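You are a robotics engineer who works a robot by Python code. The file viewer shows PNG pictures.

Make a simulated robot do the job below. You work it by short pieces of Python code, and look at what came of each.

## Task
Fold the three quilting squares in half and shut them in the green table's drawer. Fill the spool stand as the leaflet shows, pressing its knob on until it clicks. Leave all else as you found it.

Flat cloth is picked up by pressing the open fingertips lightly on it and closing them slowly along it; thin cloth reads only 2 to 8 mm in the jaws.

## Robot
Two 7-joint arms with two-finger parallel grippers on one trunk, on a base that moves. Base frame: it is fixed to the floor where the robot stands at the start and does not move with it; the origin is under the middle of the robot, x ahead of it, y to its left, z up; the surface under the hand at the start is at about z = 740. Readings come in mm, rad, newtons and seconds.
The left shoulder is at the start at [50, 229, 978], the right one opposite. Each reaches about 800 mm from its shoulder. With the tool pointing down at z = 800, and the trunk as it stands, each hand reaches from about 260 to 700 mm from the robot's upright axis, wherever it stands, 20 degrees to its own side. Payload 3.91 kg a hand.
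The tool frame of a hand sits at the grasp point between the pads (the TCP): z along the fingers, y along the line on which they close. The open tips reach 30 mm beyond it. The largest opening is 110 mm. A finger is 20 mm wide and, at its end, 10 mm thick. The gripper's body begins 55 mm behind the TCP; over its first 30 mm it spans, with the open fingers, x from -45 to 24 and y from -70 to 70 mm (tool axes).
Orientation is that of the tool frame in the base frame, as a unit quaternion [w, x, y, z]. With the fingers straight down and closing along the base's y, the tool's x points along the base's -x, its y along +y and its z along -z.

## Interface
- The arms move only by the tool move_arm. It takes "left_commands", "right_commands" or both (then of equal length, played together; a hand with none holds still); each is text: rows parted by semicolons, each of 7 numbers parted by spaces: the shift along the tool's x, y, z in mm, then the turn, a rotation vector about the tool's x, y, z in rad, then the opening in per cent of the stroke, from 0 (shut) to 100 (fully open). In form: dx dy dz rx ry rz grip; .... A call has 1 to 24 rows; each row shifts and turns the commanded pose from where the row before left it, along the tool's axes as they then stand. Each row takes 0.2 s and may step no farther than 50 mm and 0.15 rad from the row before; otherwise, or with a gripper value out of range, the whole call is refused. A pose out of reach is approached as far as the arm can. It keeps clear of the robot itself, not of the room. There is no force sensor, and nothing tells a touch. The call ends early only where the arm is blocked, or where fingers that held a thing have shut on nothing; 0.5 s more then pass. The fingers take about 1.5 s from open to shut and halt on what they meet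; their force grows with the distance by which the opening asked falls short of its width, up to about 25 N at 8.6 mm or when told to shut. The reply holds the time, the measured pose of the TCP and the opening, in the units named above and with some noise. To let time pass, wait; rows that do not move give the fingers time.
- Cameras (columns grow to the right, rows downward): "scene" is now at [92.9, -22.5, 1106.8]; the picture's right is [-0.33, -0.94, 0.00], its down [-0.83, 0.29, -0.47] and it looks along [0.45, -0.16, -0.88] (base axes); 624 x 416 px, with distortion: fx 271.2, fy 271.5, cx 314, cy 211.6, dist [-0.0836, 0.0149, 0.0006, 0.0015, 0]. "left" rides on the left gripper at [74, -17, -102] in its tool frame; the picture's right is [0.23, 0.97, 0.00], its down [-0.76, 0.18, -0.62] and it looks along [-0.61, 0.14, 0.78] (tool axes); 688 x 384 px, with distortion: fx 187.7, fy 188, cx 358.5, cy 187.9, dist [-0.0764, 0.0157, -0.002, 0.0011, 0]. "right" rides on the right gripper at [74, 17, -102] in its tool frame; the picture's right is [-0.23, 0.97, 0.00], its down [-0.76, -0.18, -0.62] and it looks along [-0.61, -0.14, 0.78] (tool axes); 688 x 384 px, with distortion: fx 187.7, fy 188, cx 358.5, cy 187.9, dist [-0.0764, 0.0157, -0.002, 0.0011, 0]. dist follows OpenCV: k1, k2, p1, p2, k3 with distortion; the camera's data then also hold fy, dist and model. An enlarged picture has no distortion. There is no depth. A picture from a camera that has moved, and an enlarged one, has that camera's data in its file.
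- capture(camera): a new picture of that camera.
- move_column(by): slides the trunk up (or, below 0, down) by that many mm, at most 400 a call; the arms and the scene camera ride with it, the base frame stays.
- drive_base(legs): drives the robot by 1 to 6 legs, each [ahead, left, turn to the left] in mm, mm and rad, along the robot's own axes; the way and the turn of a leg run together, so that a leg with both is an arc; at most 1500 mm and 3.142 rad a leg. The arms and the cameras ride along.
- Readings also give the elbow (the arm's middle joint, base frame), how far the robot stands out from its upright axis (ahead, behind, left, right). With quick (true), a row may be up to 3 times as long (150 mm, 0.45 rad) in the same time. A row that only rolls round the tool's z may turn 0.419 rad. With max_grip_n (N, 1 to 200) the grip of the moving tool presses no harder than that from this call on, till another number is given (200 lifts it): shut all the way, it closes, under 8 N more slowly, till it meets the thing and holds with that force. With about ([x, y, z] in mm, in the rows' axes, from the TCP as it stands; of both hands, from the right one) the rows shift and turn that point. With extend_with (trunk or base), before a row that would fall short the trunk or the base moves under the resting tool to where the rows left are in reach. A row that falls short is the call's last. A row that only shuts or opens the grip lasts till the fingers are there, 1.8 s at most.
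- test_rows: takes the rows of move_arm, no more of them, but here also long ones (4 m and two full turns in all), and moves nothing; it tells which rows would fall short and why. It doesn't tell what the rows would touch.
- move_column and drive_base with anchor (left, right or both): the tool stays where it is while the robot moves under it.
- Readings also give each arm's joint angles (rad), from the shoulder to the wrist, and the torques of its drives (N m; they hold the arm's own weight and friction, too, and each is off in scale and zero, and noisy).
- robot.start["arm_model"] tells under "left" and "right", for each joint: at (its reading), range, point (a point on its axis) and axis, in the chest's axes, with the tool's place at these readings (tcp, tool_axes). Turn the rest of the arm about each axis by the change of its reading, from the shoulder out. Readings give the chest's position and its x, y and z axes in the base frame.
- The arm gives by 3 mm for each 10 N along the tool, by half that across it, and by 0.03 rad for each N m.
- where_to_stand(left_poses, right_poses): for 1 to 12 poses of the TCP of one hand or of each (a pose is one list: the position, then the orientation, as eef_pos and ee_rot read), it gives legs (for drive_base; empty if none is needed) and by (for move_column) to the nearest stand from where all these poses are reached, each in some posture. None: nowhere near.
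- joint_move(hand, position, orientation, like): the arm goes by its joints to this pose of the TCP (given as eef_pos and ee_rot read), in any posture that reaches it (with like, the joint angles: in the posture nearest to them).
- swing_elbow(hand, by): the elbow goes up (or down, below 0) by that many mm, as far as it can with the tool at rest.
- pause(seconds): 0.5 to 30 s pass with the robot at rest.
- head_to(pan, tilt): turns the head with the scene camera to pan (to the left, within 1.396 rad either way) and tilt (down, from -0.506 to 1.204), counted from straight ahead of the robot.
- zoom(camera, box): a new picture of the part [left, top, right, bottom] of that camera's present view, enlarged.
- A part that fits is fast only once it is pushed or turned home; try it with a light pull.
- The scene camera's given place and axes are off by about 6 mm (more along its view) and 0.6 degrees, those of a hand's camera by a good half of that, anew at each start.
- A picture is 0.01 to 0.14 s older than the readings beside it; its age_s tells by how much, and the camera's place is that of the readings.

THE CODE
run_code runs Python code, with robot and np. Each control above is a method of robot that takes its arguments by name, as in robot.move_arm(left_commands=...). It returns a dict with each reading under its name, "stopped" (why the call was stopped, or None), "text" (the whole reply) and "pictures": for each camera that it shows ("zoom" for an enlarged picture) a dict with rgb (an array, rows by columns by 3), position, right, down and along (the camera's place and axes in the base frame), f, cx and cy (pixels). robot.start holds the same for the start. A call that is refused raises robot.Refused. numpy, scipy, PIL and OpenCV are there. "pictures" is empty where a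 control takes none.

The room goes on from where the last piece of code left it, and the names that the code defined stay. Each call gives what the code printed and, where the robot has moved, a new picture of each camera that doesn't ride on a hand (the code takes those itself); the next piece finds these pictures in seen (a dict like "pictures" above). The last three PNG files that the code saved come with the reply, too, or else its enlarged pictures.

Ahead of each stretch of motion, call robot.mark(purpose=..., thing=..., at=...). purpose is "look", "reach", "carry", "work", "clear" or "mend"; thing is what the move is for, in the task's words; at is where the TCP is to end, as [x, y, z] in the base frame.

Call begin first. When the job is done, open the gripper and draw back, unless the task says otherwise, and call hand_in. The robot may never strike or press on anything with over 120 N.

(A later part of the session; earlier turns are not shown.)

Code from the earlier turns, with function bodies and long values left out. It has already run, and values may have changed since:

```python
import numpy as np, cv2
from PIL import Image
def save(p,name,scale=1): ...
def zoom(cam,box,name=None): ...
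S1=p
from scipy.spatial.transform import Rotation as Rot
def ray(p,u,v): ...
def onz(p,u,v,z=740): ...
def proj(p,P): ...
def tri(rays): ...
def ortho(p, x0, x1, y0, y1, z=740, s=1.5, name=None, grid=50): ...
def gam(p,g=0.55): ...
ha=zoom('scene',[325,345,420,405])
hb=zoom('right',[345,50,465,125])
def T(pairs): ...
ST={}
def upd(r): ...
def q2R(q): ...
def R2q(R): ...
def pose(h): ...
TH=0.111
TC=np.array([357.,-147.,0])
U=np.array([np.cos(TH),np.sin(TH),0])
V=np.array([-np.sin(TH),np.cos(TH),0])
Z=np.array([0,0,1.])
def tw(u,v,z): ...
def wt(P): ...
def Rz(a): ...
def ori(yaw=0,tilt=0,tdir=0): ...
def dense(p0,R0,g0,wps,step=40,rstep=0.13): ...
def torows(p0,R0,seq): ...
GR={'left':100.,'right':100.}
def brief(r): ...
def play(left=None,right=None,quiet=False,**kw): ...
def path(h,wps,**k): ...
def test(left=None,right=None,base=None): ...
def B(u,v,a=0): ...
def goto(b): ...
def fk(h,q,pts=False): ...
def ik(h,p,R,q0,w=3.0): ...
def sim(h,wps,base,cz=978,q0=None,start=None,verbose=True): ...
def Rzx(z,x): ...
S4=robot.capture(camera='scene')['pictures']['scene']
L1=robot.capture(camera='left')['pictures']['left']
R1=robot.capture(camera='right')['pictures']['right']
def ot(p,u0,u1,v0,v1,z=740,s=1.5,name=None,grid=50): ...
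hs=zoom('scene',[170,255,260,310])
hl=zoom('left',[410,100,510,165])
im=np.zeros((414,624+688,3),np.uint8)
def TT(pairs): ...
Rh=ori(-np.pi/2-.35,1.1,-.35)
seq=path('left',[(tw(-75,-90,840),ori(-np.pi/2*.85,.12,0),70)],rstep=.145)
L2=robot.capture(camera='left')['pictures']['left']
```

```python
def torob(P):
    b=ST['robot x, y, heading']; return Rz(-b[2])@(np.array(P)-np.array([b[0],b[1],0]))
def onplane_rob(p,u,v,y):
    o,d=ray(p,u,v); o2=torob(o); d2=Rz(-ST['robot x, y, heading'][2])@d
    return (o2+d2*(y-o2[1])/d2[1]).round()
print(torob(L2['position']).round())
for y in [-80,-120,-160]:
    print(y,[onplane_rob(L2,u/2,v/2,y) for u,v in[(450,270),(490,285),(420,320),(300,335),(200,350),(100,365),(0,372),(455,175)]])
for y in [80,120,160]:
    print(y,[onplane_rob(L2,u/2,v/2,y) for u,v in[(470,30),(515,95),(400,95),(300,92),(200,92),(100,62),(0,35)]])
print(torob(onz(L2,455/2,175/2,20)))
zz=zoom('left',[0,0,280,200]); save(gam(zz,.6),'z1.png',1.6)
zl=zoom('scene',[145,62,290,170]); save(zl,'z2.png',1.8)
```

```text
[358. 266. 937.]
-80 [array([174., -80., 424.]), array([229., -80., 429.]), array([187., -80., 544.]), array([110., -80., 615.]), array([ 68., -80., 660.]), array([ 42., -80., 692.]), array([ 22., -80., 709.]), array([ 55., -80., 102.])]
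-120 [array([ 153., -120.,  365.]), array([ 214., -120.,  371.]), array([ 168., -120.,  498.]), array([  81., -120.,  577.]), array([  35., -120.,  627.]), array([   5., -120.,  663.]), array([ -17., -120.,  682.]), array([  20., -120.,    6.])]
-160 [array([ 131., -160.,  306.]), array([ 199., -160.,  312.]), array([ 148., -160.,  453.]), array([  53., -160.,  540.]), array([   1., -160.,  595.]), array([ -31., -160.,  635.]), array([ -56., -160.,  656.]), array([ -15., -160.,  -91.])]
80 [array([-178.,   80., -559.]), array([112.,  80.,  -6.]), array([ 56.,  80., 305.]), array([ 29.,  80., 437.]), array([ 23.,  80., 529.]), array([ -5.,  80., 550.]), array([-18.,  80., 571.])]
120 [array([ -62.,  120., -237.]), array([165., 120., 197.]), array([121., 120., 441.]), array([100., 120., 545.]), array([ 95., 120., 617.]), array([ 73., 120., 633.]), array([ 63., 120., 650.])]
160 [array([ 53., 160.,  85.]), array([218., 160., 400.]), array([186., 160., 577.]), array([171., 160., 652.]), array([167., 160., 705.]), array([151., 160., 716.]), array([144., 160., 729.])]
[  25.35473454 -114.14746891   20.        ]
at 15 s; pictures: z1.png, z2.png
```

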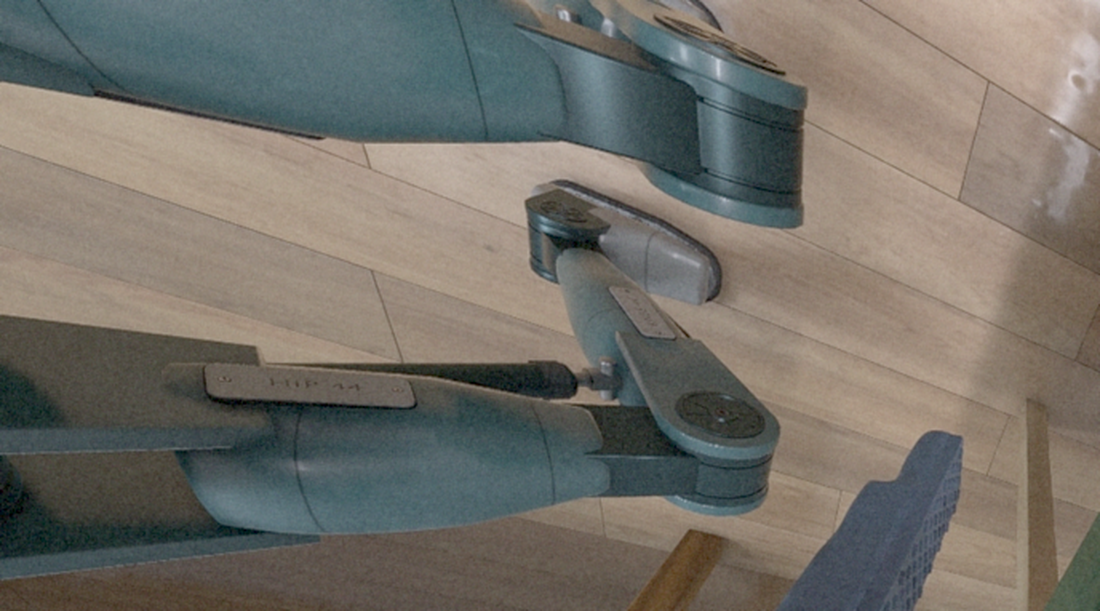

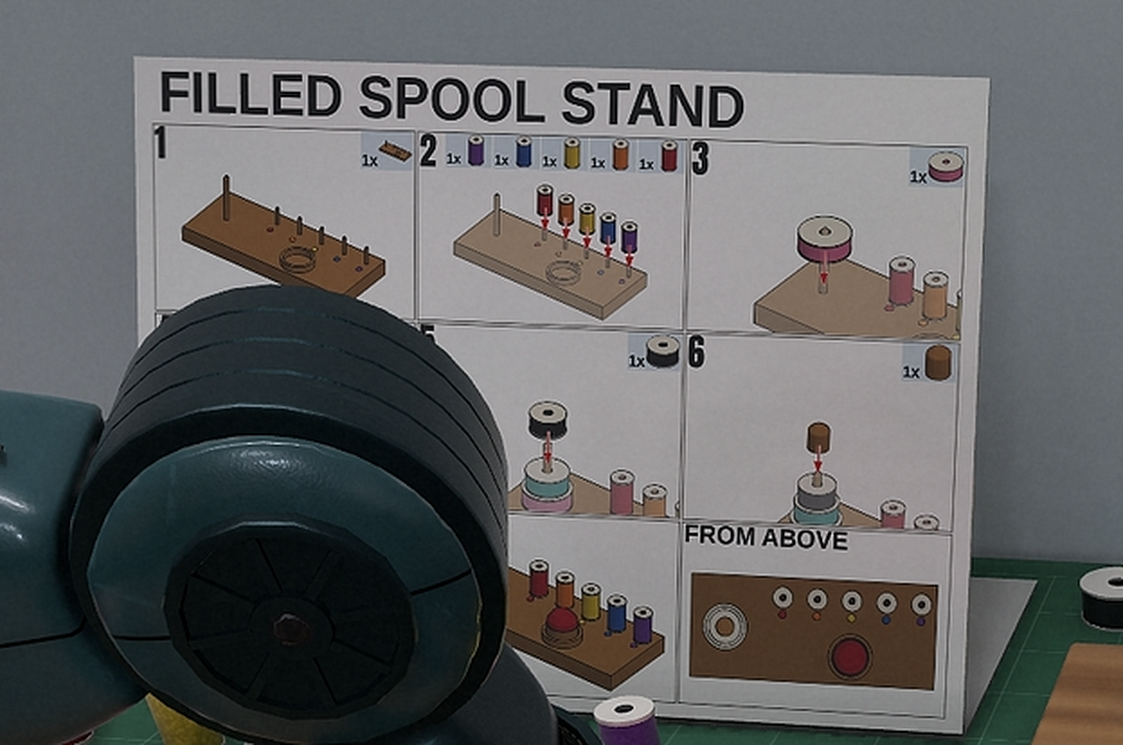

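```python
Rh=ori(-np.pi/2-.25,1.15,-.25)
H=tw(-26,-2,664)
seq=path('left',[(H-Rh[:,2]*55,Rh,40)],rstep=.14)
print(len(seq),[wt(p+R[:,2]*30+R[:,1]*(g*.55+10)).round() for p,R,g in seq]); play(left=seq)
L3=robot.capture(camera='left')['pictures']['left']; 
def draw(p,pts,name=None,s=2,g=.7,crop=None):
    im=cv2.resize(gam(p,g)['rgb'],None,fx=s,fy=s,interpolation=cv2.INTER_CUBIC)
    for q in proj(p,pts):
        cv2.drawMarker(im,(int(round((q[0]+.5)*s-.5)),int(round((q[1]+.5)*s-.5))),(255,0,0),cv2.MARKER_CROSS,9,1)
    if crop: im=im[crop[1]*s:crop[3]*s,crop[0]*s:crop[2]*s]
    if name: Image.fromarray(im).save(name)
    return im
draw(L3,[tw(-26,v,664) for v in(-50,-25,0,25,50)]+[tw(9,55,665),tw(9,-65,665)],'left.png');
```

```text
8 [array([-23., -69., 803.]), array([-23., -60., 790.]), array([-23., -50., 777.]), array([-25., -40., 763.]), array([-27., -31., 749.]), array([-29., -20., 734.]), array([-32., -10., 719.]), array([-35.,   0., 703.])]
t=17.6 stopped=None base=[-89.0, -483.2, 0.104] chest z=977
 left tcp [281.3, -145.3, 687.2] uvz [-75.   10.1 687.2] open 44.1 q [ 0.95  1.45 -1.8   2.23 -0.7  -0.68  0.42]
 right tcp [287.1, -669.4, 863.3] uvz [-127.3 -511.4  863.3] open 110.0 q [ 1.75  1.06 -1.5   2.2  -1.37  1.7  -1.98]
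at 18 s; pictures: scene, left.png
```

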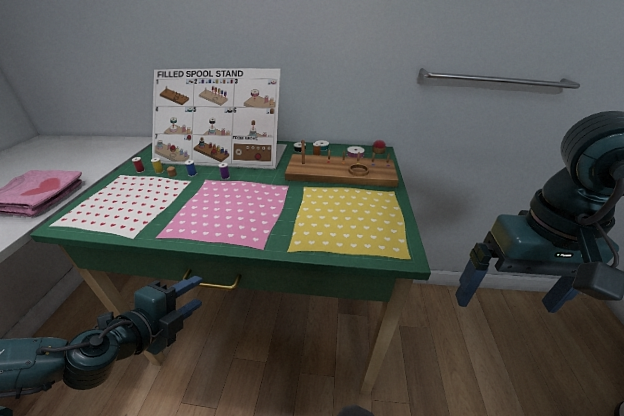

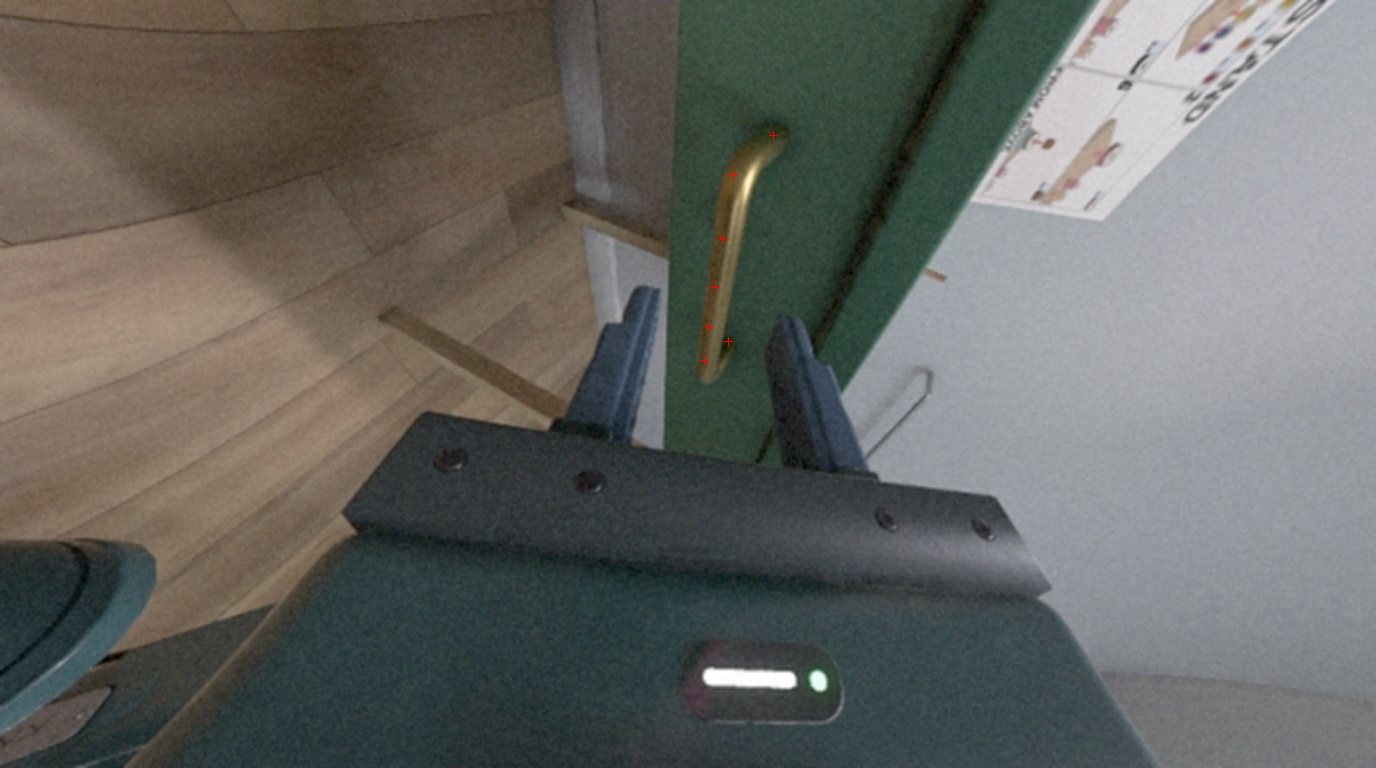

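```python
S5=robot.capture(camera='scene')['pictures']['scene']
A_leaf=zoom('scene',[145,100,250,170],'z1.png')
A_stand=zoom('scene',[280,125,405,200]); save(A_stand,'z2.png',1.8)
A_sp=zoom('scene',[125,140,240,190])
A_yel=zoom('scene',[275,175,425,270]); A_pink=zoom('scene',[150,170,300,260]); A_wh=zoom('scene',[45,160,195,250])
seq=path('left',[(H-Rh[:,2]*9+Z*1.5,Rh,27,3)])
play(left=seq,quiet=True)
play(left=path('left',[(None,None,0)]))
L4=robot.capture(camera='left')['pictures']['left']; save(gam(L4,.7),'left.png',1.5)
```

```text
t=20.2 stopped=None base=[-89.0, -483.2, 0.104] chest z=979
 left tcp [322.7, -151.4, 669.6] uvz [-3.460e+01 -6.000e-01  6.696e+02] open 12.9 q [ 1.    1.31 -1.83  2.09 -0.67 -0.66  0.44]
 right tcp [287.0, -669.5, 863.3] uvz [-127.4 -511.5  863.3] open 110.0 q [ 1.75  1.06 -1.5   2.2  -1.37  1.7  -1.98]
at 20 s; pictures: scene, z1.png, z2.png, left.png
```

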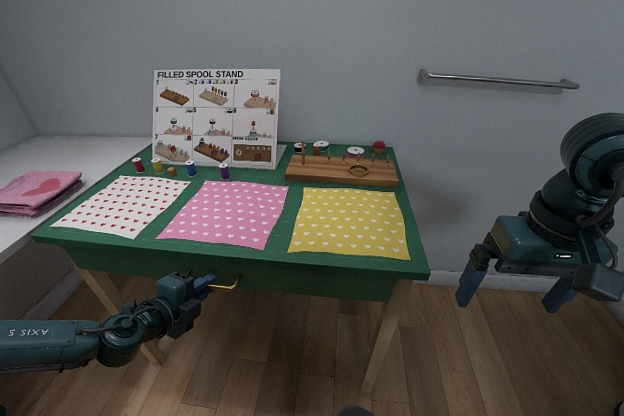

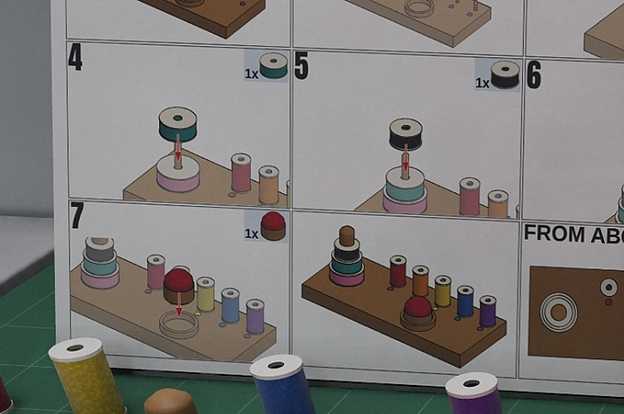

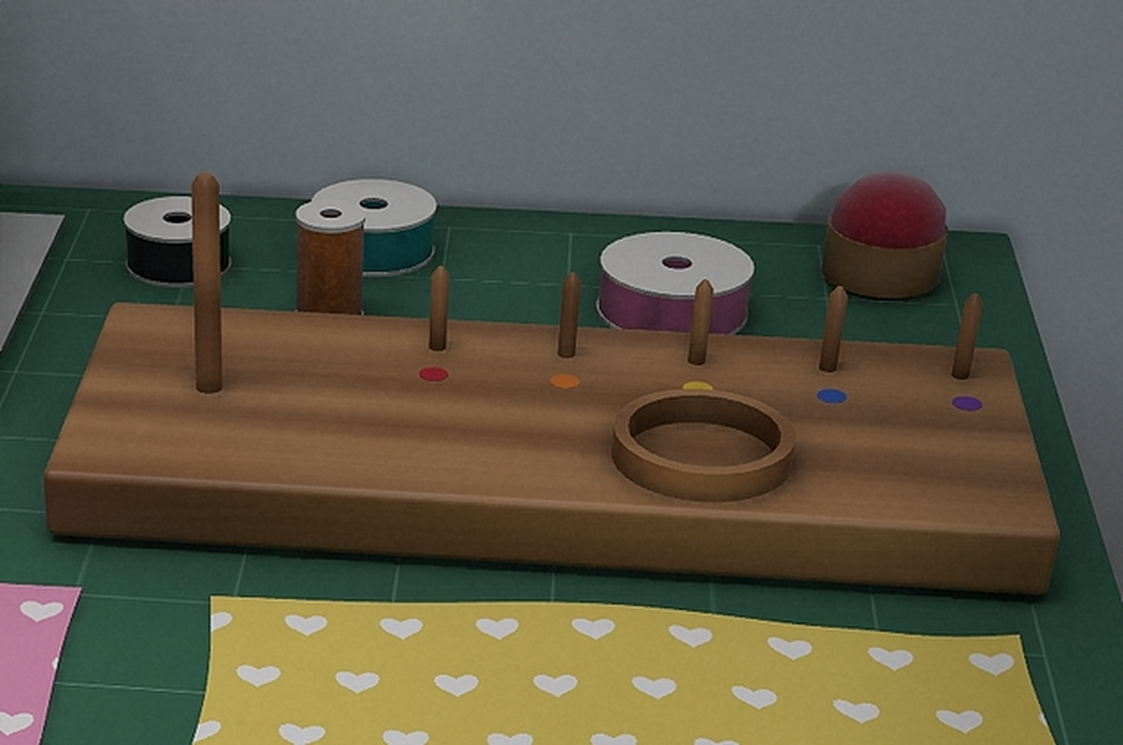

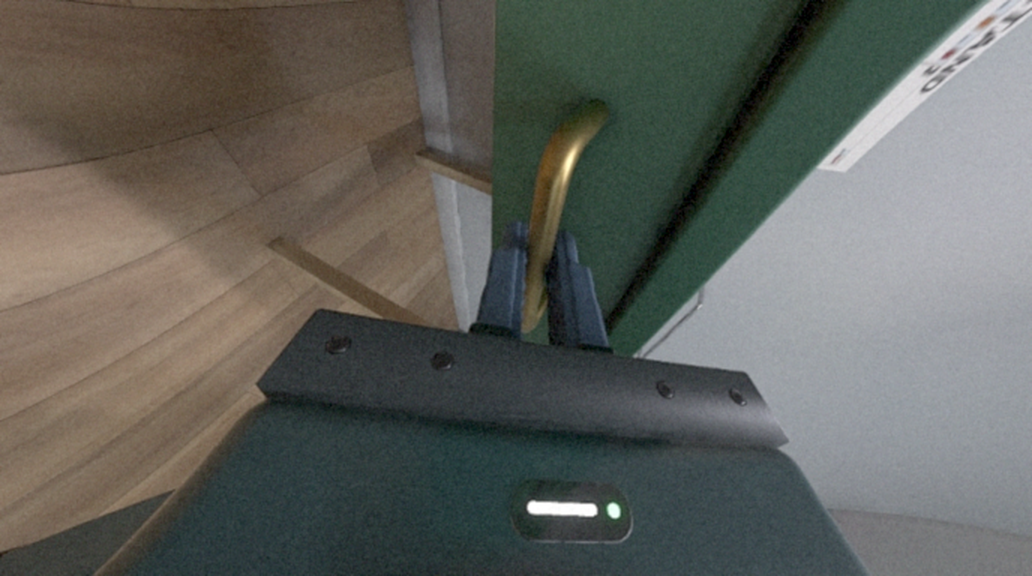

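```python
np.set_printoptions(suppress=True)
p0,Rg=pose('left'); Pgrip=p0.copy()
robot.mark(purpose="work",thing="pull the drawer open",at=(p0-U*290).tolist())
seq=[(p0-U*d,Rg,0) for d in [4,12,25,42,62,84,106,128,150,170,188,203,214,220]]
r=play(left=seq); print(r['left_joint torques'])
S6=robot.capture(camera='scene')['pictures']['scene']; save(gam(S6,.7),'scene.png',2)
L5=robot.capture(camera='left')['pictures']['left']; save(gam(L5,.7),'left.png',1.5)
```

```text
t=23.4 stopped=None base=[-89.0, -483.2, 0.104] chest z=979
 left tcp [106.7, -176.0, 670.7] uvz [-252.    -1.1  670.7] open 12.5 q [ 0.55  1.58 -2.07  2.42 -1.38 -1.09  0.66]
 right tcp [287.3, -669.5, 863.1] uvz [-127.1 -511.6  863.1] open 110.0 q [ 1.75  1.06 -1.5   2.2  -1.37  1.7  -1.98]
[-0.17, 7.15, -0.81, 2.41, 0.36, 0.22, -0.45]
at 23 s; pictures: scene, scene.png, left.png
```

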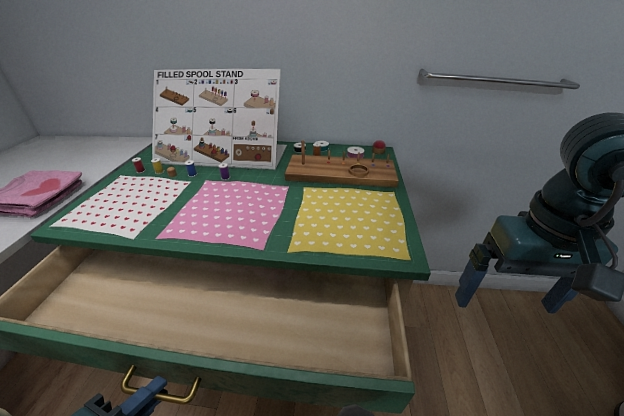

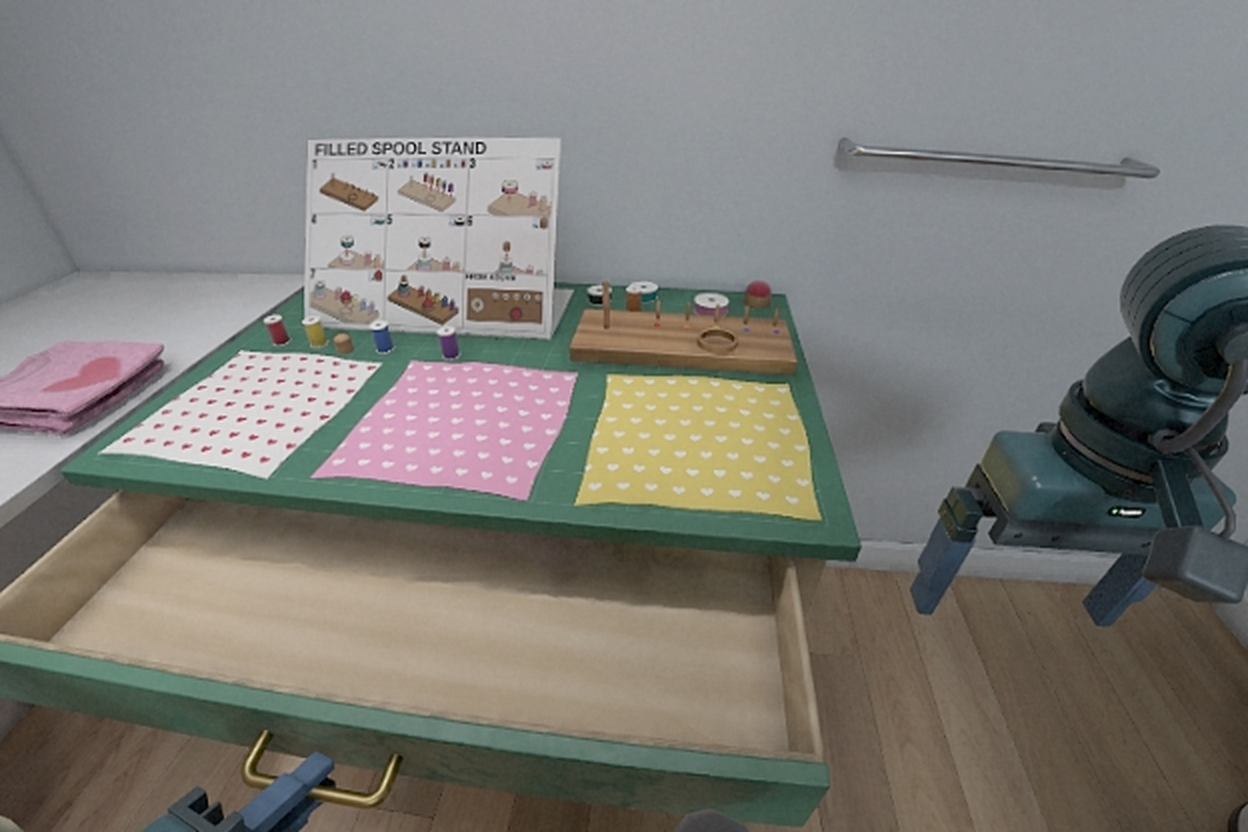

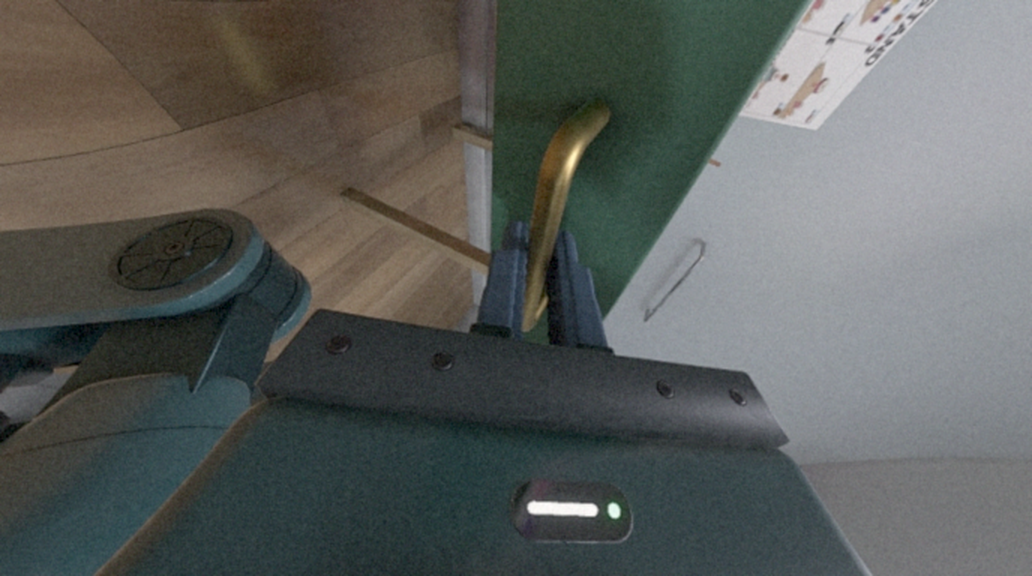

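```python
D1=zoom('scene',[0,235,135,345]); D2=zoom('scene',[330,270,450,416])
save(gam(D1,.7),'z1.png',1.6); save(gam(D2,.7),'z2.png',1.6)
```

```text
at 23 s; pictures: z1.png, z2.png
```

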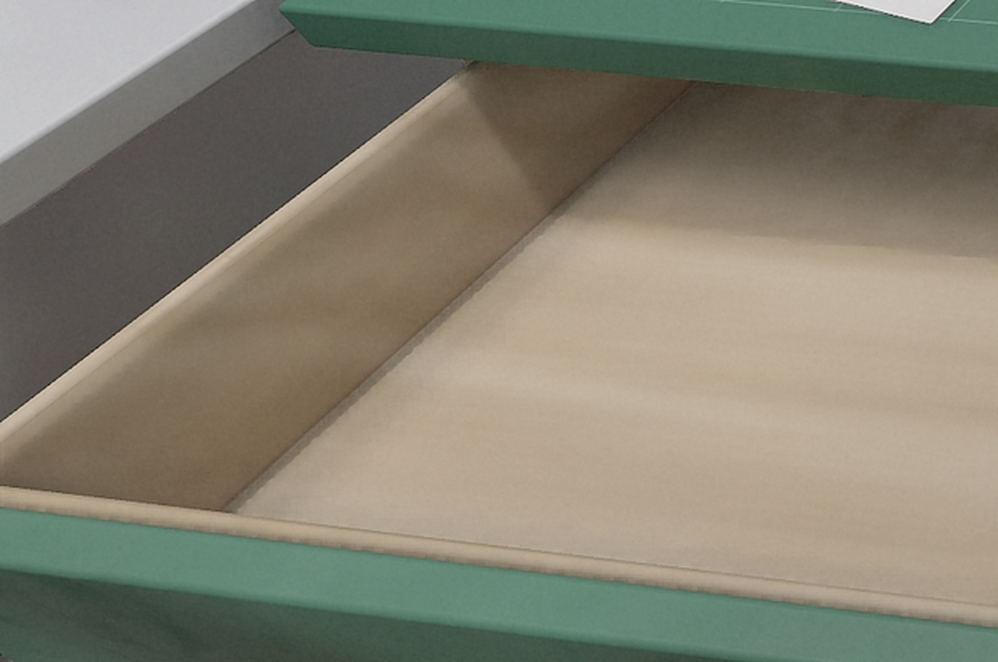

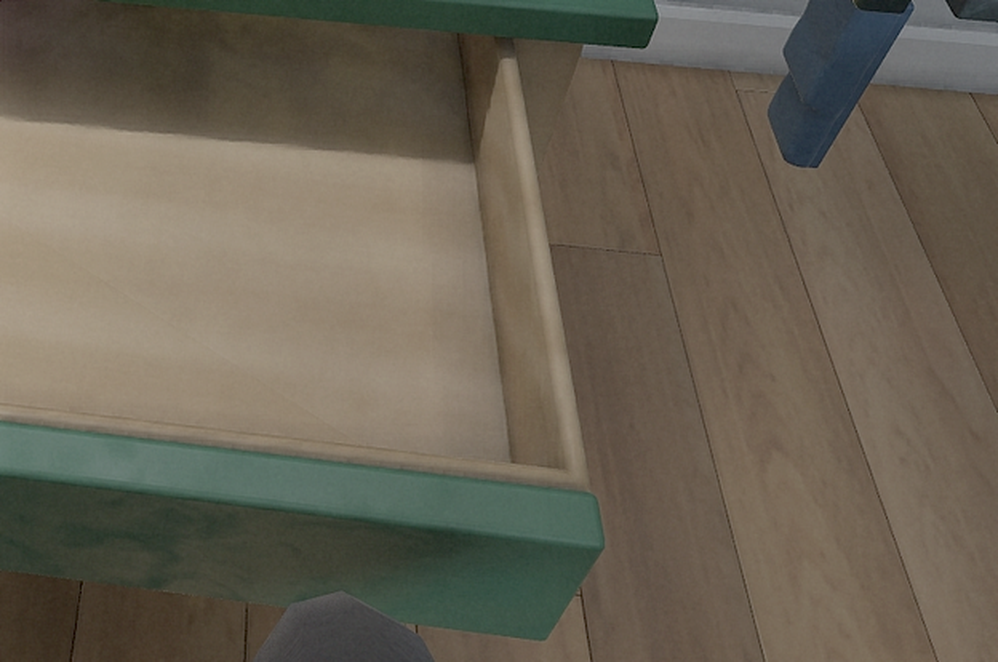

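```python
def tz(p,u,v,z,s=1): return wt(onz(p,u/s,v/s,z)).round(1)
def tu(p,u,v,uu,s=1):
    o,d=ray(p,u/s,v/s); return wt(o+d*(uu-wt(o)[0])/(d@U)).round(1)
print('front top/bottom', tu(D2,603,545,10-217,1.6), tu(D2,545,640,10-217,1.6))
print('table corner top/bottom', tz(D1,282,8,740,1.6),tu(D1,315,46,-5,1.6),tz(D2,655,12,740,1.6),tu(D2,648,47,-5,1.6))
for z in [700,705,710]:
    print(z,'L top inner',tz(D1,0,455,z,1.6),tz(D1,440,100,z,1.6),'R top inner',tz(D2,566,466,z,1.6),tz(D2,500,60,z,1.6),'front inner',tz(D1,500,543,z,1.6),tz(D2,200,425,z,1.6))
for z in [615,620,625,630,635]:
    print(z,'L floor',tz(D1,228,510,z,1.6),tz(D1,690,85,z,1.6),'R floor',tz(D2,511,460,z,1.6),tz(D2,460,36,z,1.6))
p0,_=pose('left')
test(left=[(p0-U*d,Rg) for d in(20,40,60,80,100,120,140)]);
```

```text
front top/bottom [-207.  -401.5  709.8] [-207.  -402.1  612.9]
table corner top/bottom [ -8.2 450.4 740. ] [ -5.  458.5 714.3] [  -1.  -455.5  740. ] [  -5.  -456.5  720.4]
700 L top inner [-177.2  392.   700. ] [-15.7 397.9 700. ] R top inner [-180.2 -395.9  700. ] [  -4.  -393.4  700. ] front inner [-184.7  200.   700. ] [-182. -266.  700.]
705 L top inner [-179.3  384.5  705. ] [-19.7 390.3 705. ] R top inner [-182.3 -394.6  705. ] [  -8. -392.  705.] front inner [-186.7  194.6  705. ] [-184.  -266.1  705. ]
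710 L top inner [-181.4  376.9  710. ] [-23.6 382.7 710. ] R top inner [-184.4 -393.2  710. ] [ -12.1 -390.7  710. ] front inner [-188.7  189.2  710. ] [-186.1 -266.2  710. ]
615 L floor [-151.2  406.5  615. ] [ 75.  410.7 615. ] R floor [-145.7 -396.6  615. ] [  79.5 -395.2  615. ]
620 L floor [-153.2  400.   620. ] [ 70.9 404.2 620. ] R floor [-147.8 -395.4  620. ] [  75.3 -394.   620. ]
625 L floor [-155.2  393.6  625. ] [ 66.8 397.7 625. ] R floor [-149.8 -394.3  625. ] [  71.1 -392.9  625. ]
630 L floor [-157.2  387.1  630. ] [ 62.6 391.2 630. ] R floor [-151.9 -393.1  630. ] [  67.  -391.7  630. ]
635 L floor [-159.2  380.6  635. ] [ 58.5 384.7 635. ] R floor [-153.9 -391.9  635. ] [  62.8 -390.6  635. ]
every row is in reach
at 23 s; pictures: scene
```

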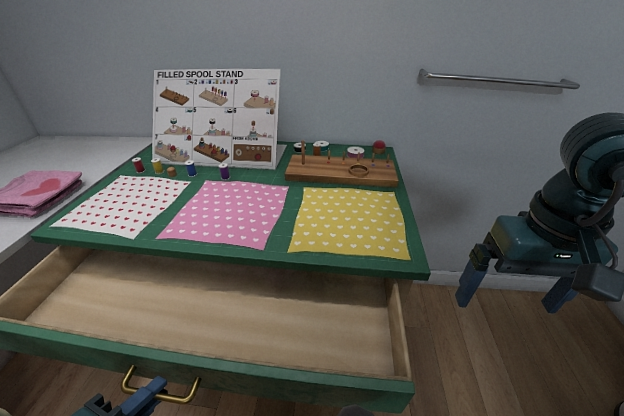

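```python
p0,_=pose('left')
seq=[(p0-U*d,Rg,0) for d in [8,22,38,54,68,79,86]]
r=play(left=seq); print(r['left_joint torques'])
def cloth_outline(p,col,z=741,box=(-20,330,-470,470)):
    s=2
    im=ot(p,*box,z=z,s=s,grid=0); hsv=cv2.cvtColor(im,cv2.COLOR_RGB2HSV).astype(int)
    R_,G_,B_=[im[...,i].astype(int) for i in range(3)]
    m=(R_>G_*0.85)&(R_>70)
    m=cv2.morphologyEx(m.astype(np.uint8),cv2.MORPH_OPEN,np.ones((5,5)))
    n,lab=cv2.connectedComponents(m)
    k=lab[int((box[1]-col[0])*s),int((box[3]-col[1])*s)]
    m=lab==k
    for v in np.arange(col[1]-110,col[1]+111,27.5):
        c=np.where(m[:,int((box[3]-v)*s)])[0]
        if len(c): a,b=box[1]-c.max()/s-.5,box[1]-c.min()/s; print('v %.0f: u %.1f..%.1f mid %.1f'%(v,a,b,(a+b)/2))
    for u in [col[0]-110,col[0]-50,col[0],col[0]+50,col[0]+110]:
        c=np.where(m[int((box[1]-u)*s)])[0]
        if len(c): a,b=box[3]-c.max()/s-.5,box[3]-c.min()/s; print('u %.0f: v %.1f..%.1f mid %.1f'%(u,a,b,(a+b)/2))
cloth_outline(A_yel,(152,-297))
```

```text
t=25.1 stopped=None base=[-89.0, -483.2, 0.104] chest z=979
 left tcp [20.9, -185.4, 671.2] uvz [-338.3   -0.9  671.2] open 12.9 q [ 0.34  1.53 -2.23  2.39 -1.63 -1.35  0.65]
 right tcp [287.3, -669.6, 863.2] uvz [-127.2 -511.7  863.2] open 110.0 q [ 1.75  1.06 -1.5   2.2  -1.37  1.7  -1.98]
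[-0.85, 7.64, -2.03, 2.34, 0.69, -0.49, -0.47]
v -407: u 26.5..273.5 mid 150.0
v -380: u 28.5..273.0 mid 150.8
v -352: u 30.0..274.0 mid 152.0
v -324: u 29.0..277.5 mid 153.2
v -297: u 27.5..279.0 mid 153.2
v -270: u 28.0..277.5 mid 152.8
v -242: u 29.0..273.5 mid 151.2
v -214: u 27.0..271.5 mid 149.2
v -187: u 21.5..270.0 mid 145.8
u 42: v -422.0..-175.0 mid -298.5
u 102: v -423.0..-174.0 mid -298.5
u 152: v -427.0..-174.0 mid -300.5
u 202: v -424.0..-176.5 mid -300.2
u 262: v -418.5..-171.0 mid -294.8
at 25 s; pictures: scene
```

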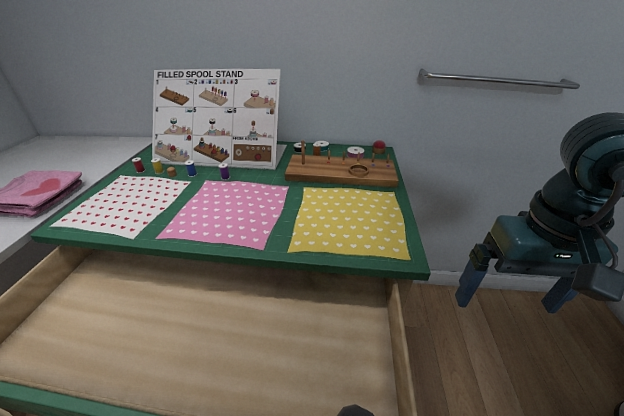

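```python
from scipy.interpolate import PchipInterpolator, CubicSpline
def flow(h,wps,n=None,vmax=46,wmax=0.14,ease=True,start=None,ts=None):
    p0,R0=pose(h) if start is None else start[:2]; g0=GR[h] if start is None else start[2]
    P=[p0];Rs=[R0];G=[g0]
    for w in wps:
        P.append(np.array(w[0],float) if w[0] is not None else P[-1]); Rs.append(w[1] if w[1] is not None else Rs[-1]); G.append(w[2] if w[2] is not None else G[-1])
    P=np.array(P)
    rv=np.array([Rot.from_matrix(R0.T@R).as_rotvec() for R in Rs])
    dt=[max(np.linalg.norm(P[i+1]-P[i])/vmax,np.linalg.norm(Rot.from_matrix(Rs[i].T@Rs[i+1]).as_rotvec())/wmax,.3) for i in range(len(P)-1)]
    t=np.r_[0,np.cumsum(dt)] if ts is None else np.array(ts,float)
    Pt=np.array([wt(p) for p in P])
    fp=PchipInterpolator(t,Pt); fr=PchipInterpolator(t,rv); fg=PchipInterpolator(t,G)
    tt=np.linspace(0,t[-1],400); pp=fp(tt); rr=Rot.from_rotvec(fr(tt))
    ds=np.maximum(np.linalg.norm(np.diff(pp,axis=0),axis=1)/vmax,(rr[:-1].inv()*rr[1:]).magnitude()/wmax)+1e-6
    s=np.r_[0,np.cumsum(ds)]
    need=int(np.ceil(s[-1]+(1.0 if ease else 0)))
    n=max(need,n or 0,1)
    w=np.ones(n)
    if ease and n>2: w[0]=.55; w[-1]=.45
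    ti=np.interp(np.cumsum(w)/w.sum()*s[-1],s,tt); ti[-1]=t[-1]
    return [(tw(*fp(x)),R0@Rot.from_rotvec(fr(x)).as_matrix(),float(np.clip(fg(x),0,100))) for x in ti]
def flow2(wl,wr,**k):
    n=max(len(flow('left',wl,**k)),len(flow('right',wr,**k)))
    return flow('left',wl,n=n,**k),flow('right',wr,n=n,**k)
def tst(left=None,right=None):
    a={h+'_commands':torows(*pose(h),s) for h,s in(('left',left),('right',right)) if s is not None}
    r=robot.test_rows(**a); print(r['text'])
RC=ori(-np.pi/2)
pl,Rl=pose('left')
wl=[(pl-Rl[:,2]*38,Rl,30),(tw(-368,50,760),ori(-np.pi/2-.25,1.15,-.25),35),(tw(-250,45,785),ori(-np.pi/2-.2,1.0,-.2),40),(tw(-100,-30,805),ori(-np.pi/2-.1,.6,-.1),45),(tw(60,-140,825),ori(-np.pi/2,.2,0),45),(tw(149,-198,805),RC,45)]
wr=[(tw(60,-430,850),ori(-np.pi/2*.75),60),(tw(151,-378,805),RC,45)]
sl,sr=flow2(wl,wr); print(len(sl)); tst(sl,sr)
for dv in [150,160,170,180]:
    print(dv); test(left=[(w[0],w[1]) for w in wl[:-1]]+[(tw(150,-378+dv,770),RC),(tw(-30,-330+dv,790),RC),(tw(-165,-330+dv,662),ori(-np.pi/2,.3))],right=[(wr[0][0],wr[0][1])]*5+[(tw(150,-378,770),RC),(tw(-30,-330,790),RC),(tw(-165,-330,662),ori(-np.pi/2,.3))])
```

```text
17
left hand would fall short: row 4, 5, 6, 7, 8, 9, 10, 11, 12, 13, 14, 15, 16, 17 (row 4: joint 4 at its end (1 is at the shoulder); short by 31.0 mm and 0.035 rad; another posture of the arm reaches the last pose; with extend_with the robot looks for a place from which the rows are in reach)
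150
left hand would fall short: row 3, 4, 5, 6, 7, 8 (row 3: joint 4 at its end (1 is at the shoulder); short by 118.0 mm and 0.157 rad; another posture of the arm reaches the last pose; with extend_with the robot looks for a place from which the rows are in reach)
160
left hand would fall short: row 3, 4, 5, 6, 7, 8 (row 3: joint 4 at its end (1 is at the shoulder); short by 118.0 mm and 0.157 rad; another posture of the arm reaches the last pose; with extend_with the robot looks for a place from which the rows are in reach)
170
left hand would fall short: row 3, 4, 5, 6, 7, 8 (row 3: joint 4 at its end (1 is at the shoulder); short by 118.0 mm and 0.157 rad; another posture of the arm reaches the last pose; with extend_with the robot looks for a place from which the rows are in reach)
180
left hand would fall short: row 3, 4, 5, 6, 7, 8 (row 3: joint 4 at its end (1 is at the shoulder); short by 118.0 mm and 0.157 rad; another posture of the arm reaches the last pose; with extend_with the robot looks for a place from which the rows are in reach)
at 25 s; pictures: scene
```

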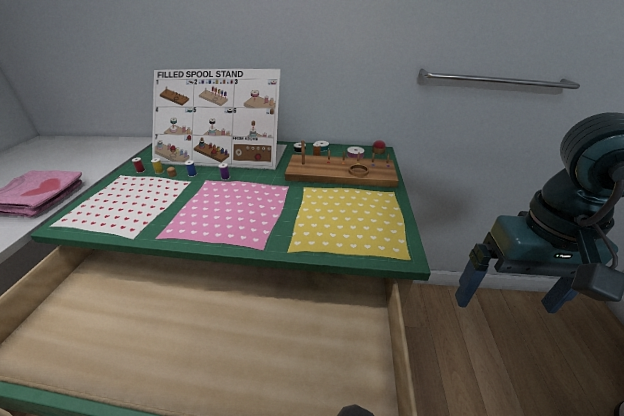

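```python
def wdist(h,seq):
    sh=np.array([50,229 if h=='left' else -229,ST['chest position'][2]])
    return [int(np.linalg.norm(torob(p-R[:,2]*190)-sh)) for p,R,g in seq]
wl=[(pl-Rl[:,2]*38,Rl,30),(tw(-362,45,758),ori(-np.pi/2-.55,1.3,-.55),35),(tw(-250,35,775),ori(-np.pi/2-.5,1.25,-.5),40),(tw(-100,-30,800),ori(-np.pi/2-.25,.8,-.25),45),(tw(60,-140,825),ori(-np.pi/2,.25,0),45),(tw(149,-198,805),RC,45)]
sl,sr=flow2(wl,wr); print(len(sl),wdist('left',sl)); tst(sl,sr)
print([(wt(p+R[:,2]*30-R[:,1]*(g*.55+10)).round().tolist(),wt(p+R[:,2]*30+R[:,1]*(g*.55+10)).round().tolist()) for p,R,g in sl[:8]])
for dv in [150,160,170,180]:
    print(dv); test(left=[(w[0],w[1]) for w in wl[:-1]]+[(tw(150,-378+dv,770),RC),(tw(-30,-330+dv,790),RC),(tw(-165,-330+dv,662),ori(-np.pi/2,.3))],right=[(wr[0][0],wr[0][1])]*5+[(tw(150,-378,770),RC),(tw(-30,-330,790),RC),(tw(-165,-330,662),ori(-np.pi/2,.3))])
```

```text
18 [264, 261, 269, 272, 250, 235, 219, 196, 187, 196, 228, 273, 325, 385, 447, 509, 569, 595]
left hand would fall short: row 7, 8, 9, 10, 11, 12, 13, 14, 15, 16, 17, 18 (row 7: joint 4 at its end (1 is at the shoulder); short by 28.0 mm and 0.035 rad; another posture of the arm reaches the last pose; with extend_with the robot looks for a place from which the rows are in reach)
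[([-343.0, -1.0, 647.0], [-327.0, -5.0, 686.0]), ([-354.0, 15.0, 673.0], [-334.0, 9.0, 724.0]), ([-351.0, 26.0, 697.0], [-334.0, 19.0, 751.0]), ([-341.0, 34.0, 724.0], [-327.0, 26.0, 781.0]), ([-297.0, 32.0, 730.0], [-282.0, 23.0, 789.0]), ([-253.0, 28.0, 733.0], [-236.0, 19.0, 794.0]), ([-211.0, 22.0, 738.0], [-191.0, 12.0, 799.0]), ([-174.0, 10.0, 742.0], [-147.0, -2.0, 802.0])]
150
left hand would fall short: row 4, 5, 6, 7, 8 (row 4: joint 4 at its end (1 is at the shoulder); short by 164.0 mm and 0.506 rad; another posture of the arm reaches the last pose; with extend_with the robot looks for a place from which the rows are in reach)
160
left hand would fall short: row 4, 5, 6, 7, 8 (row 4: joint 4 at its end (1 is at the shoulder); short by 164.0 mm and 0.506 rad; another posture of the arm reaches the last pose; with extend_with the robot looks for a place from which the rows are in reach)
170
left hand would fall short: row 4, 5, 6, 7, 8 (row 4: joint 4 at its end (1 is at the shoulder); short by 164.0 mm and 0.506 rad; another posture of the arm reaches the last pose; with extend_with the robot looks for a place from which the rows are in reach)
180
left hand would fall short: row 4, 5, 6, 7, 8 (row 4: joint 4 at its end (1 is at the shoulder); short by 164.0 mm and 0.506 rad; another posture of the arm reaches the last pose; with extend_with the robot looks for a place from which the rows are in reach)
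at 25 s; pictures: scene
```

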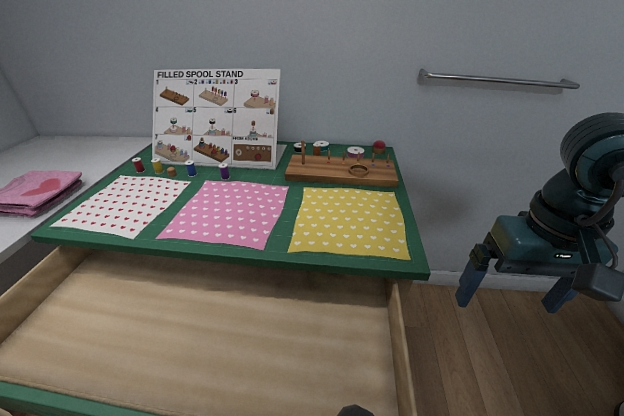

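```python
for q4 in [2.513,0.035,.3,.5]:
    P=fk('left',[1,1,-1.5,q4,0,0,0],True)[2]; print(q4,np.linalg.norm(P[5]-P[1]))
wl=[(pl-Rl[:,2]*38,Rl,30),(tw(-362,55,758),ori(-np.pi/2-.55,1.3,-.55),35),(tw(-250,95,775),ori(-np.pi/2-.55,1.25,-.55),40),(tw(-100,50,800),ori(-np.pi/2-.3,.8,-.3),45),(tw(50,-80,825),ori(-np.pi/2,.25,0),45),(tw(149,-198,805),RC,45)]
sl,sr=flow2(wl,wr); print(len(sl),wdist('left',sl)); tst(sl,sr)
for dv in [150,160,170,180]:
    print(dv); test(left=[(w[0],w[1]) for w in wl[:-1]]+[(tw(150,-378+dv,770),RC),(tw(-30,-330+dv,790),RC),(tw(-165,-330+dv,662),ori(-np.pi/2,.3))],right=[(wr[0][0],wr[0][1])]*5+[(tw(150,-378,770),RC),(tw(-30,-330,790),RC),(tw(-165,-330,662),ori(-np.pi/2,.3))])
```

```text
2.513 226.8647859909291
0.035 610.6590953707287
0.3 609.186212874231
0.5 600.9966403875346
20 [264, 261, 269, 282, 283, 285, 284, 268, 251, 244, 251, 272, 301, 340, 387, 437, 485, 532, 576, 595]
left hand would fall short: row 17, 18, 19, 20 (row 17: joint 1, 2 at its end (1 is at the shoulder); short by 22.0 mm and 0.035 rad; another posture of the arm reaches the last pose; with extend_with the robot looks for a place from which the rows are in reach)
150
left hand would fall short: row 6, 7, 8 (row 6: joint 1, 2 at its end (1 is at the shoulder); short by 160.0 mm and 0.209 rad; another posture of the arm reaches the last pose; with extend_with the robot looks for a place from which the rows are in reach)
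160
left hand would fall short: row 6, 7, 8 (row 6: joint 1, 2 at its end (1 is at the shoulder); short by 152.0 mm and 0.209 rad; another posture of the arm reaches the last pose; with extend_with the robot looks for a place from which the rows are in reach)
170
left hand would fall short: row 6, 7, 8 (row 6: joint 1, 2 at its end (1 is at the shoulder); short by 145.0 mm and 0.209 rad; another posture of the arm reaches the last pose; with extend_with the robot looks for a place from which the rows are in reach)
180
left hand would fall short: row 6, 7, 8 (row 6: joint 1, 2 at its end (1 is at the shoulder); short by 138.0 mm and 0.209 rad; another posture of the arm reaches the last pose; with extend_with the robot looks for a place from which the rows are in reach)
at 25 s; pictures: scene
```

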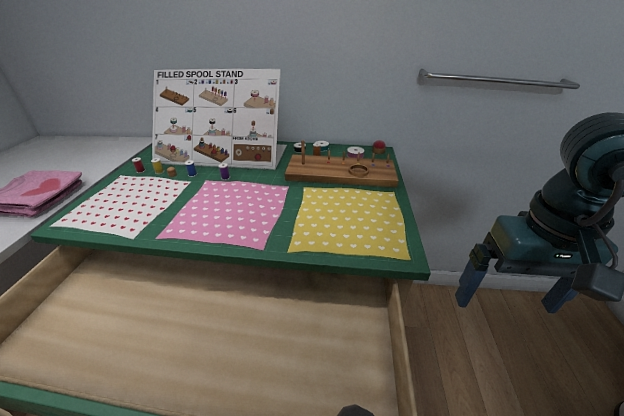

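```python
def short(txt): return txt if len(txt)<150 else txt[:150]
def tst(left=None,right=None,pr=True):
    a={h+'_commands':torows(*pose(h),s) for h,s in(('left',left),('right',right)) if s is not None}
    t=robot.test_rows(**a)['text']
    if pr: print(t)
    return t
for v1,v2,v3,t2,t3 in [(15,40,20,1.4,1.1),(20,60,30,1.4,1.0),(10,50,50,1.35,1.0),(20,70,50,1.3,.9),(10,30,0,1.5,1.25)]:
    wl=[(pl-Rl[:,2]*38,Rl,30),(tw(-355,v1,755),ori(-np.pi/2-.4,t2,-.4),35),(tw(-250,v2,768),ori(-np.pi/2-.45,t2,-.45),40),(tw(-100,v3,795),ori(-np.pi/2-.3,t3,-.3),45),(tw(50,-80,825),ori(-np.pi/2-.1,.45,-.1),45),(tw(149,-198,805),RC,45)]
    sl,sr=flow2(wl,wr); print(v1,v2,v3,len(sl),wdist('left',sl),short(tst(sl,sr,False)))
```

```text
15 40 20 19 [265, 258, 260, 255, 251, 252, 245, 233, 226, 235, 253, 279, 314, 357, 407, 462, 517, 571, 595] left hand would fall short: row 16, 17, 18, 19 (row 16: joint 1, 2 at its end (1 is at the shoulder); short by 7.0 mm and 0.017 rad; another posture o
20 60 30 18 [265, 259, 261, 260, 262, 266, 255, 237, 230, 239, 262, 297, 343, 397, 455, 513, 570, 595] left hand would fall short: row 16, 17, 18 (row 16: joint 1, 2 at its end (1 is at the shoulder); short by 48.0 mm and 0.14 rad; another posture of th
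10 50 50 18 [265, 255, 251, 244, 249, 251, 242, 235, 241, 260, 281, 311, 349, 398, 455, 512, 569, 595] left hand would fall short: row 15, 16, 17, 18 (row 15: joint 1, 2 at its end (1 is at the shoulder); short by 3.0 mm and 0.0 rad; another posture of 
20 70 50 18 [265, 254, 246, 248, 257, 259, 247, 238, 241, 260, 284, 314, 352, 399, 454, 511, 569, 595] left hand would fall short: row 15, 16, 17, 18 (row 15: joint 1, 2 at its end (1 is at the shoulder); short by 3.0 mm and 0.0 rad; another posture of 
10 30 0 20 [265, 261, 268, 273, 262, 260, 256, 243, 230, 228, 237, 255, 281, 314, 355, 403, 458, 515, 570, 595] every row is in reach
at 25 s; pictures: scene
```

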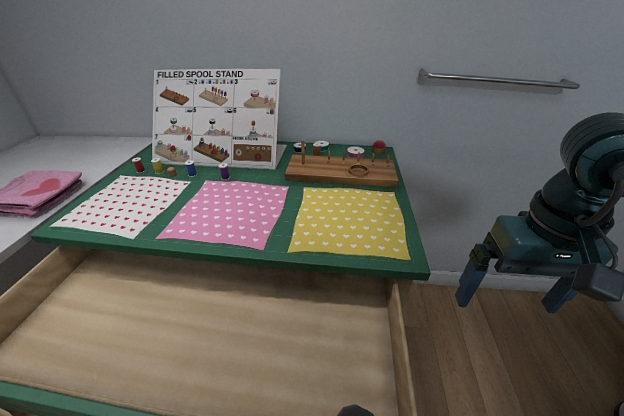

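```python
def hand_pts(h,p,R,g=45):
    o=g*.55
    pts=[]
    for x in(-10,10):
        for y in(-o-12,-o,o,o+12):
            for z in(30,10,-10,-30,-55): pts.append((x,y,z))
    for x in(-45,-10,24):
        for y in(-68,-34,0,34,68):
            for z in(-55,-70,-85,-110): pts.append((x,y,z))
    for a in np.arange(0,6.28,.785):
        for z in(-130,-160,-190,-230): pts.append((52*np.cos(a),52*np.sin(a),z))
    cy=17 if h=='right' else -17
    for x in(55,100):
        for y in(-22,22):
            for z in(-85,-130): pts.append((x,cy+y,z))
    return p+np.array(pts,float)@R.T
def boxdist(P,lo,hi):
    d=np.maximum(np.array(lo)-P,P-np.array(hi)); return (np.linalg.norm(np.maximum(d,0),axis=1)+np.minimum(d.max(1),0)).min()
DD=303
def obst():
    return {'front':([10-DD,-403,612],[33-DD,398,711]),'table':([-5,-456,715],[590,452,740]),'wallR':([20-DD,-403,615],[20,-392,706]),'wallL':([20-DD,386,615],[20,398,706]),'floor':([20-DD,-403,612],[100,398,627]),'handle':([-32-DD,-68,658],[10-DD,60,671])}
def clear(h,seq,ob=None,skip=0):
    ob=ob or obst(); out={}
    p0,R0=seq[0][:2]
    for p,R,g in dense(p0,R0,seq[0][2],seq[1:],step=8,rstep=.04)[skip:]:
        P=hand_pts(h,p,R,g); P=np.c_[(P-TC)@U,(P-TC)@V,P[:,2]]
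        for k,(lo,hi) in ob.items(): out[k]=min(out.get(k,1e9),boxdist(P,lo,hi))
    return {k:int(v) for k,v in out.items()}
for v2,v3,z2,t2,t3,yw in [(30,0,800,1.7,1.3,-.45),(20,0,803,1.75,1.35,-.45),(40,10,797,1.65,1.25,-.45),(10,-10,800,1.7,1.3,-.6),(50,20,795,1.6,1.2,-.4),(0,-20,806,1.8,1.4,-.5)]:
    wl=[(pl-Rl[:,2]*38,Rl,30),(tw(-350,10,760),ori(-np.pi/2-.4,(t2+1.4)/2,-.4),35),(tw(-245,v2,z2),ori(-np.pi/2+yw,t2,yw),40),(tw(-100,v3,803),ori(-np.pi/2-.3,t3,-.3),45),(tw(50,-80,825),ori(-np.pi/2-.1,.45,-.1),45),(tw(149,-198,805),RC,45)]
    sl,sr=flow2(wl,wr); print(v2,v3,z2,len(sl),min(wdist('left',sl)),clear('left',sl),short(tst(sl,sr,False)))
```

```text
30 0 800 21 228 {'front': 11, 'table': 30, 'wallR': 217, 'wallL': 217, 'floor': 64, 'handle': 3} every row is in reach
20 0 803 22 230 {'front': 8, 'table': 29, 'wallR': 217, 'wallL': 227, 'floor': 65, 'handle': 3} every row is in reach
40 10 797 21 229 {'front': 11, 'table': 31, 'wallR': 217, 'wallL': 207, 'floor': 64, 'handle': 3} every row is in reach
10 -10 800 22 222 {'front': 10, 'table': 30, 'wallR': 217, 'wallL': 227, 'floor': 65, 'handle': 3} left hand would fall short: row 11, 12, 13, 14, 15, 16, 17, 18, 19, 20, 21, 22 (row 11: joint 4 at its end (1 is at the shoulder); short by 17.0 mm an
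50 20 795 20 230 {'front': 12, 'table': 32, 'wallR': 217, 'wallL': 202, 'floor': 64, 'handle': 3} every row is in reach
0 -20 806 23 227 {'front': 5, 'table': 28, 'wallR': 217, 'wallL': 244, 'floor': 65, 'handle': 3} every row is in reach
at 25 s; pictures: scene
```

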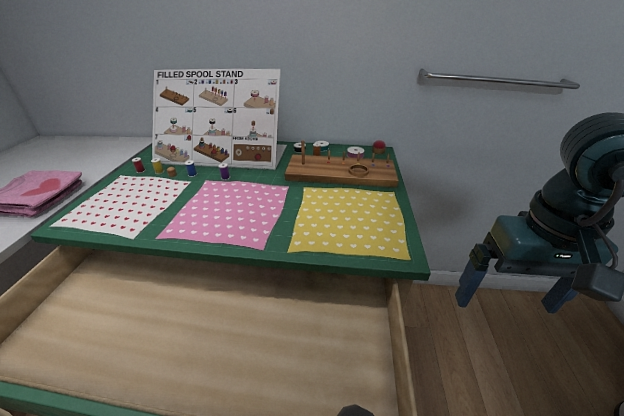

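```python
robot.mark(purpose="clear",thing="drawer handle",at=(pl-Rl[:,2]*46).tolist())
play(left=path('left',[(None,None,28)]),quiet=True)
pl,Rl=pose('left')
wl=[(pl-Rl[:,2]*46,Rl,30),(tw(-360,15,762),ori(-np.pi/2-.4,1.5,-.4),35),(tw(-245,50,797),ori(-np.pi/2-.4,1.6,-.4),40),(tw(-100,22,803),ori(-np.pi/2-.3,1.2,-.3),45),(tw(50,-80,825),ori(-np.pi/2-.1,.45,-.1),45),(tw(149,-198,805),RC,45)]
sl,sr=flow2(wl,wr); t=tst(sl,sr); print(len(sl),clear('left',sl),clear('right',sr))
if t.startswith('every'):
    robot.mark(purpose="reach",thing="yellow quilting square",at=tw(150,-198,772).tolist())
    play(sl,sr)
    L6=robot.capture(camera='left')['pictures']['left']; R6=robot.capture(camera='right')['pictures']['right']
    ot(L6,0,320,-460,-130,s=2.5,name='o1.png',z=741); ot(R6,0,320,-460,-130,s=2.5,name='o2.png',z=741); save(R6,'right.png',1.5)
```

```text
every row is in reach
21 {'front': 15, 'table': 31, 'wallR': 217, 'wallL': 203, 'floor': 68, 'handle': 9} {'front': 196, 'table': 35, 'wallR': 105, 'wallL': 700, 'floor': 148, 'handle': 442}
t=31.4 stopped=None base=[-89.0, -483.2, 0.104] chest z=977
 left tcp [526.9, -326.1, 805.6] uvz [ 149.  -196.8  805.6] open 48.0 q [ 1.43 -0.02 -0.91  0.56  0.92 -1.78 -1.1 ]
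 right tcp [549.0, -505.3, 804.6] uvz [ 151.1 -377.4  804.6] open 51.1 q [ 1.61  0.02 -1.62  0.52 -1.51  1.58 -1.08]
at 31 s; pictures: scene, o1.png, o2.png, right.png
```

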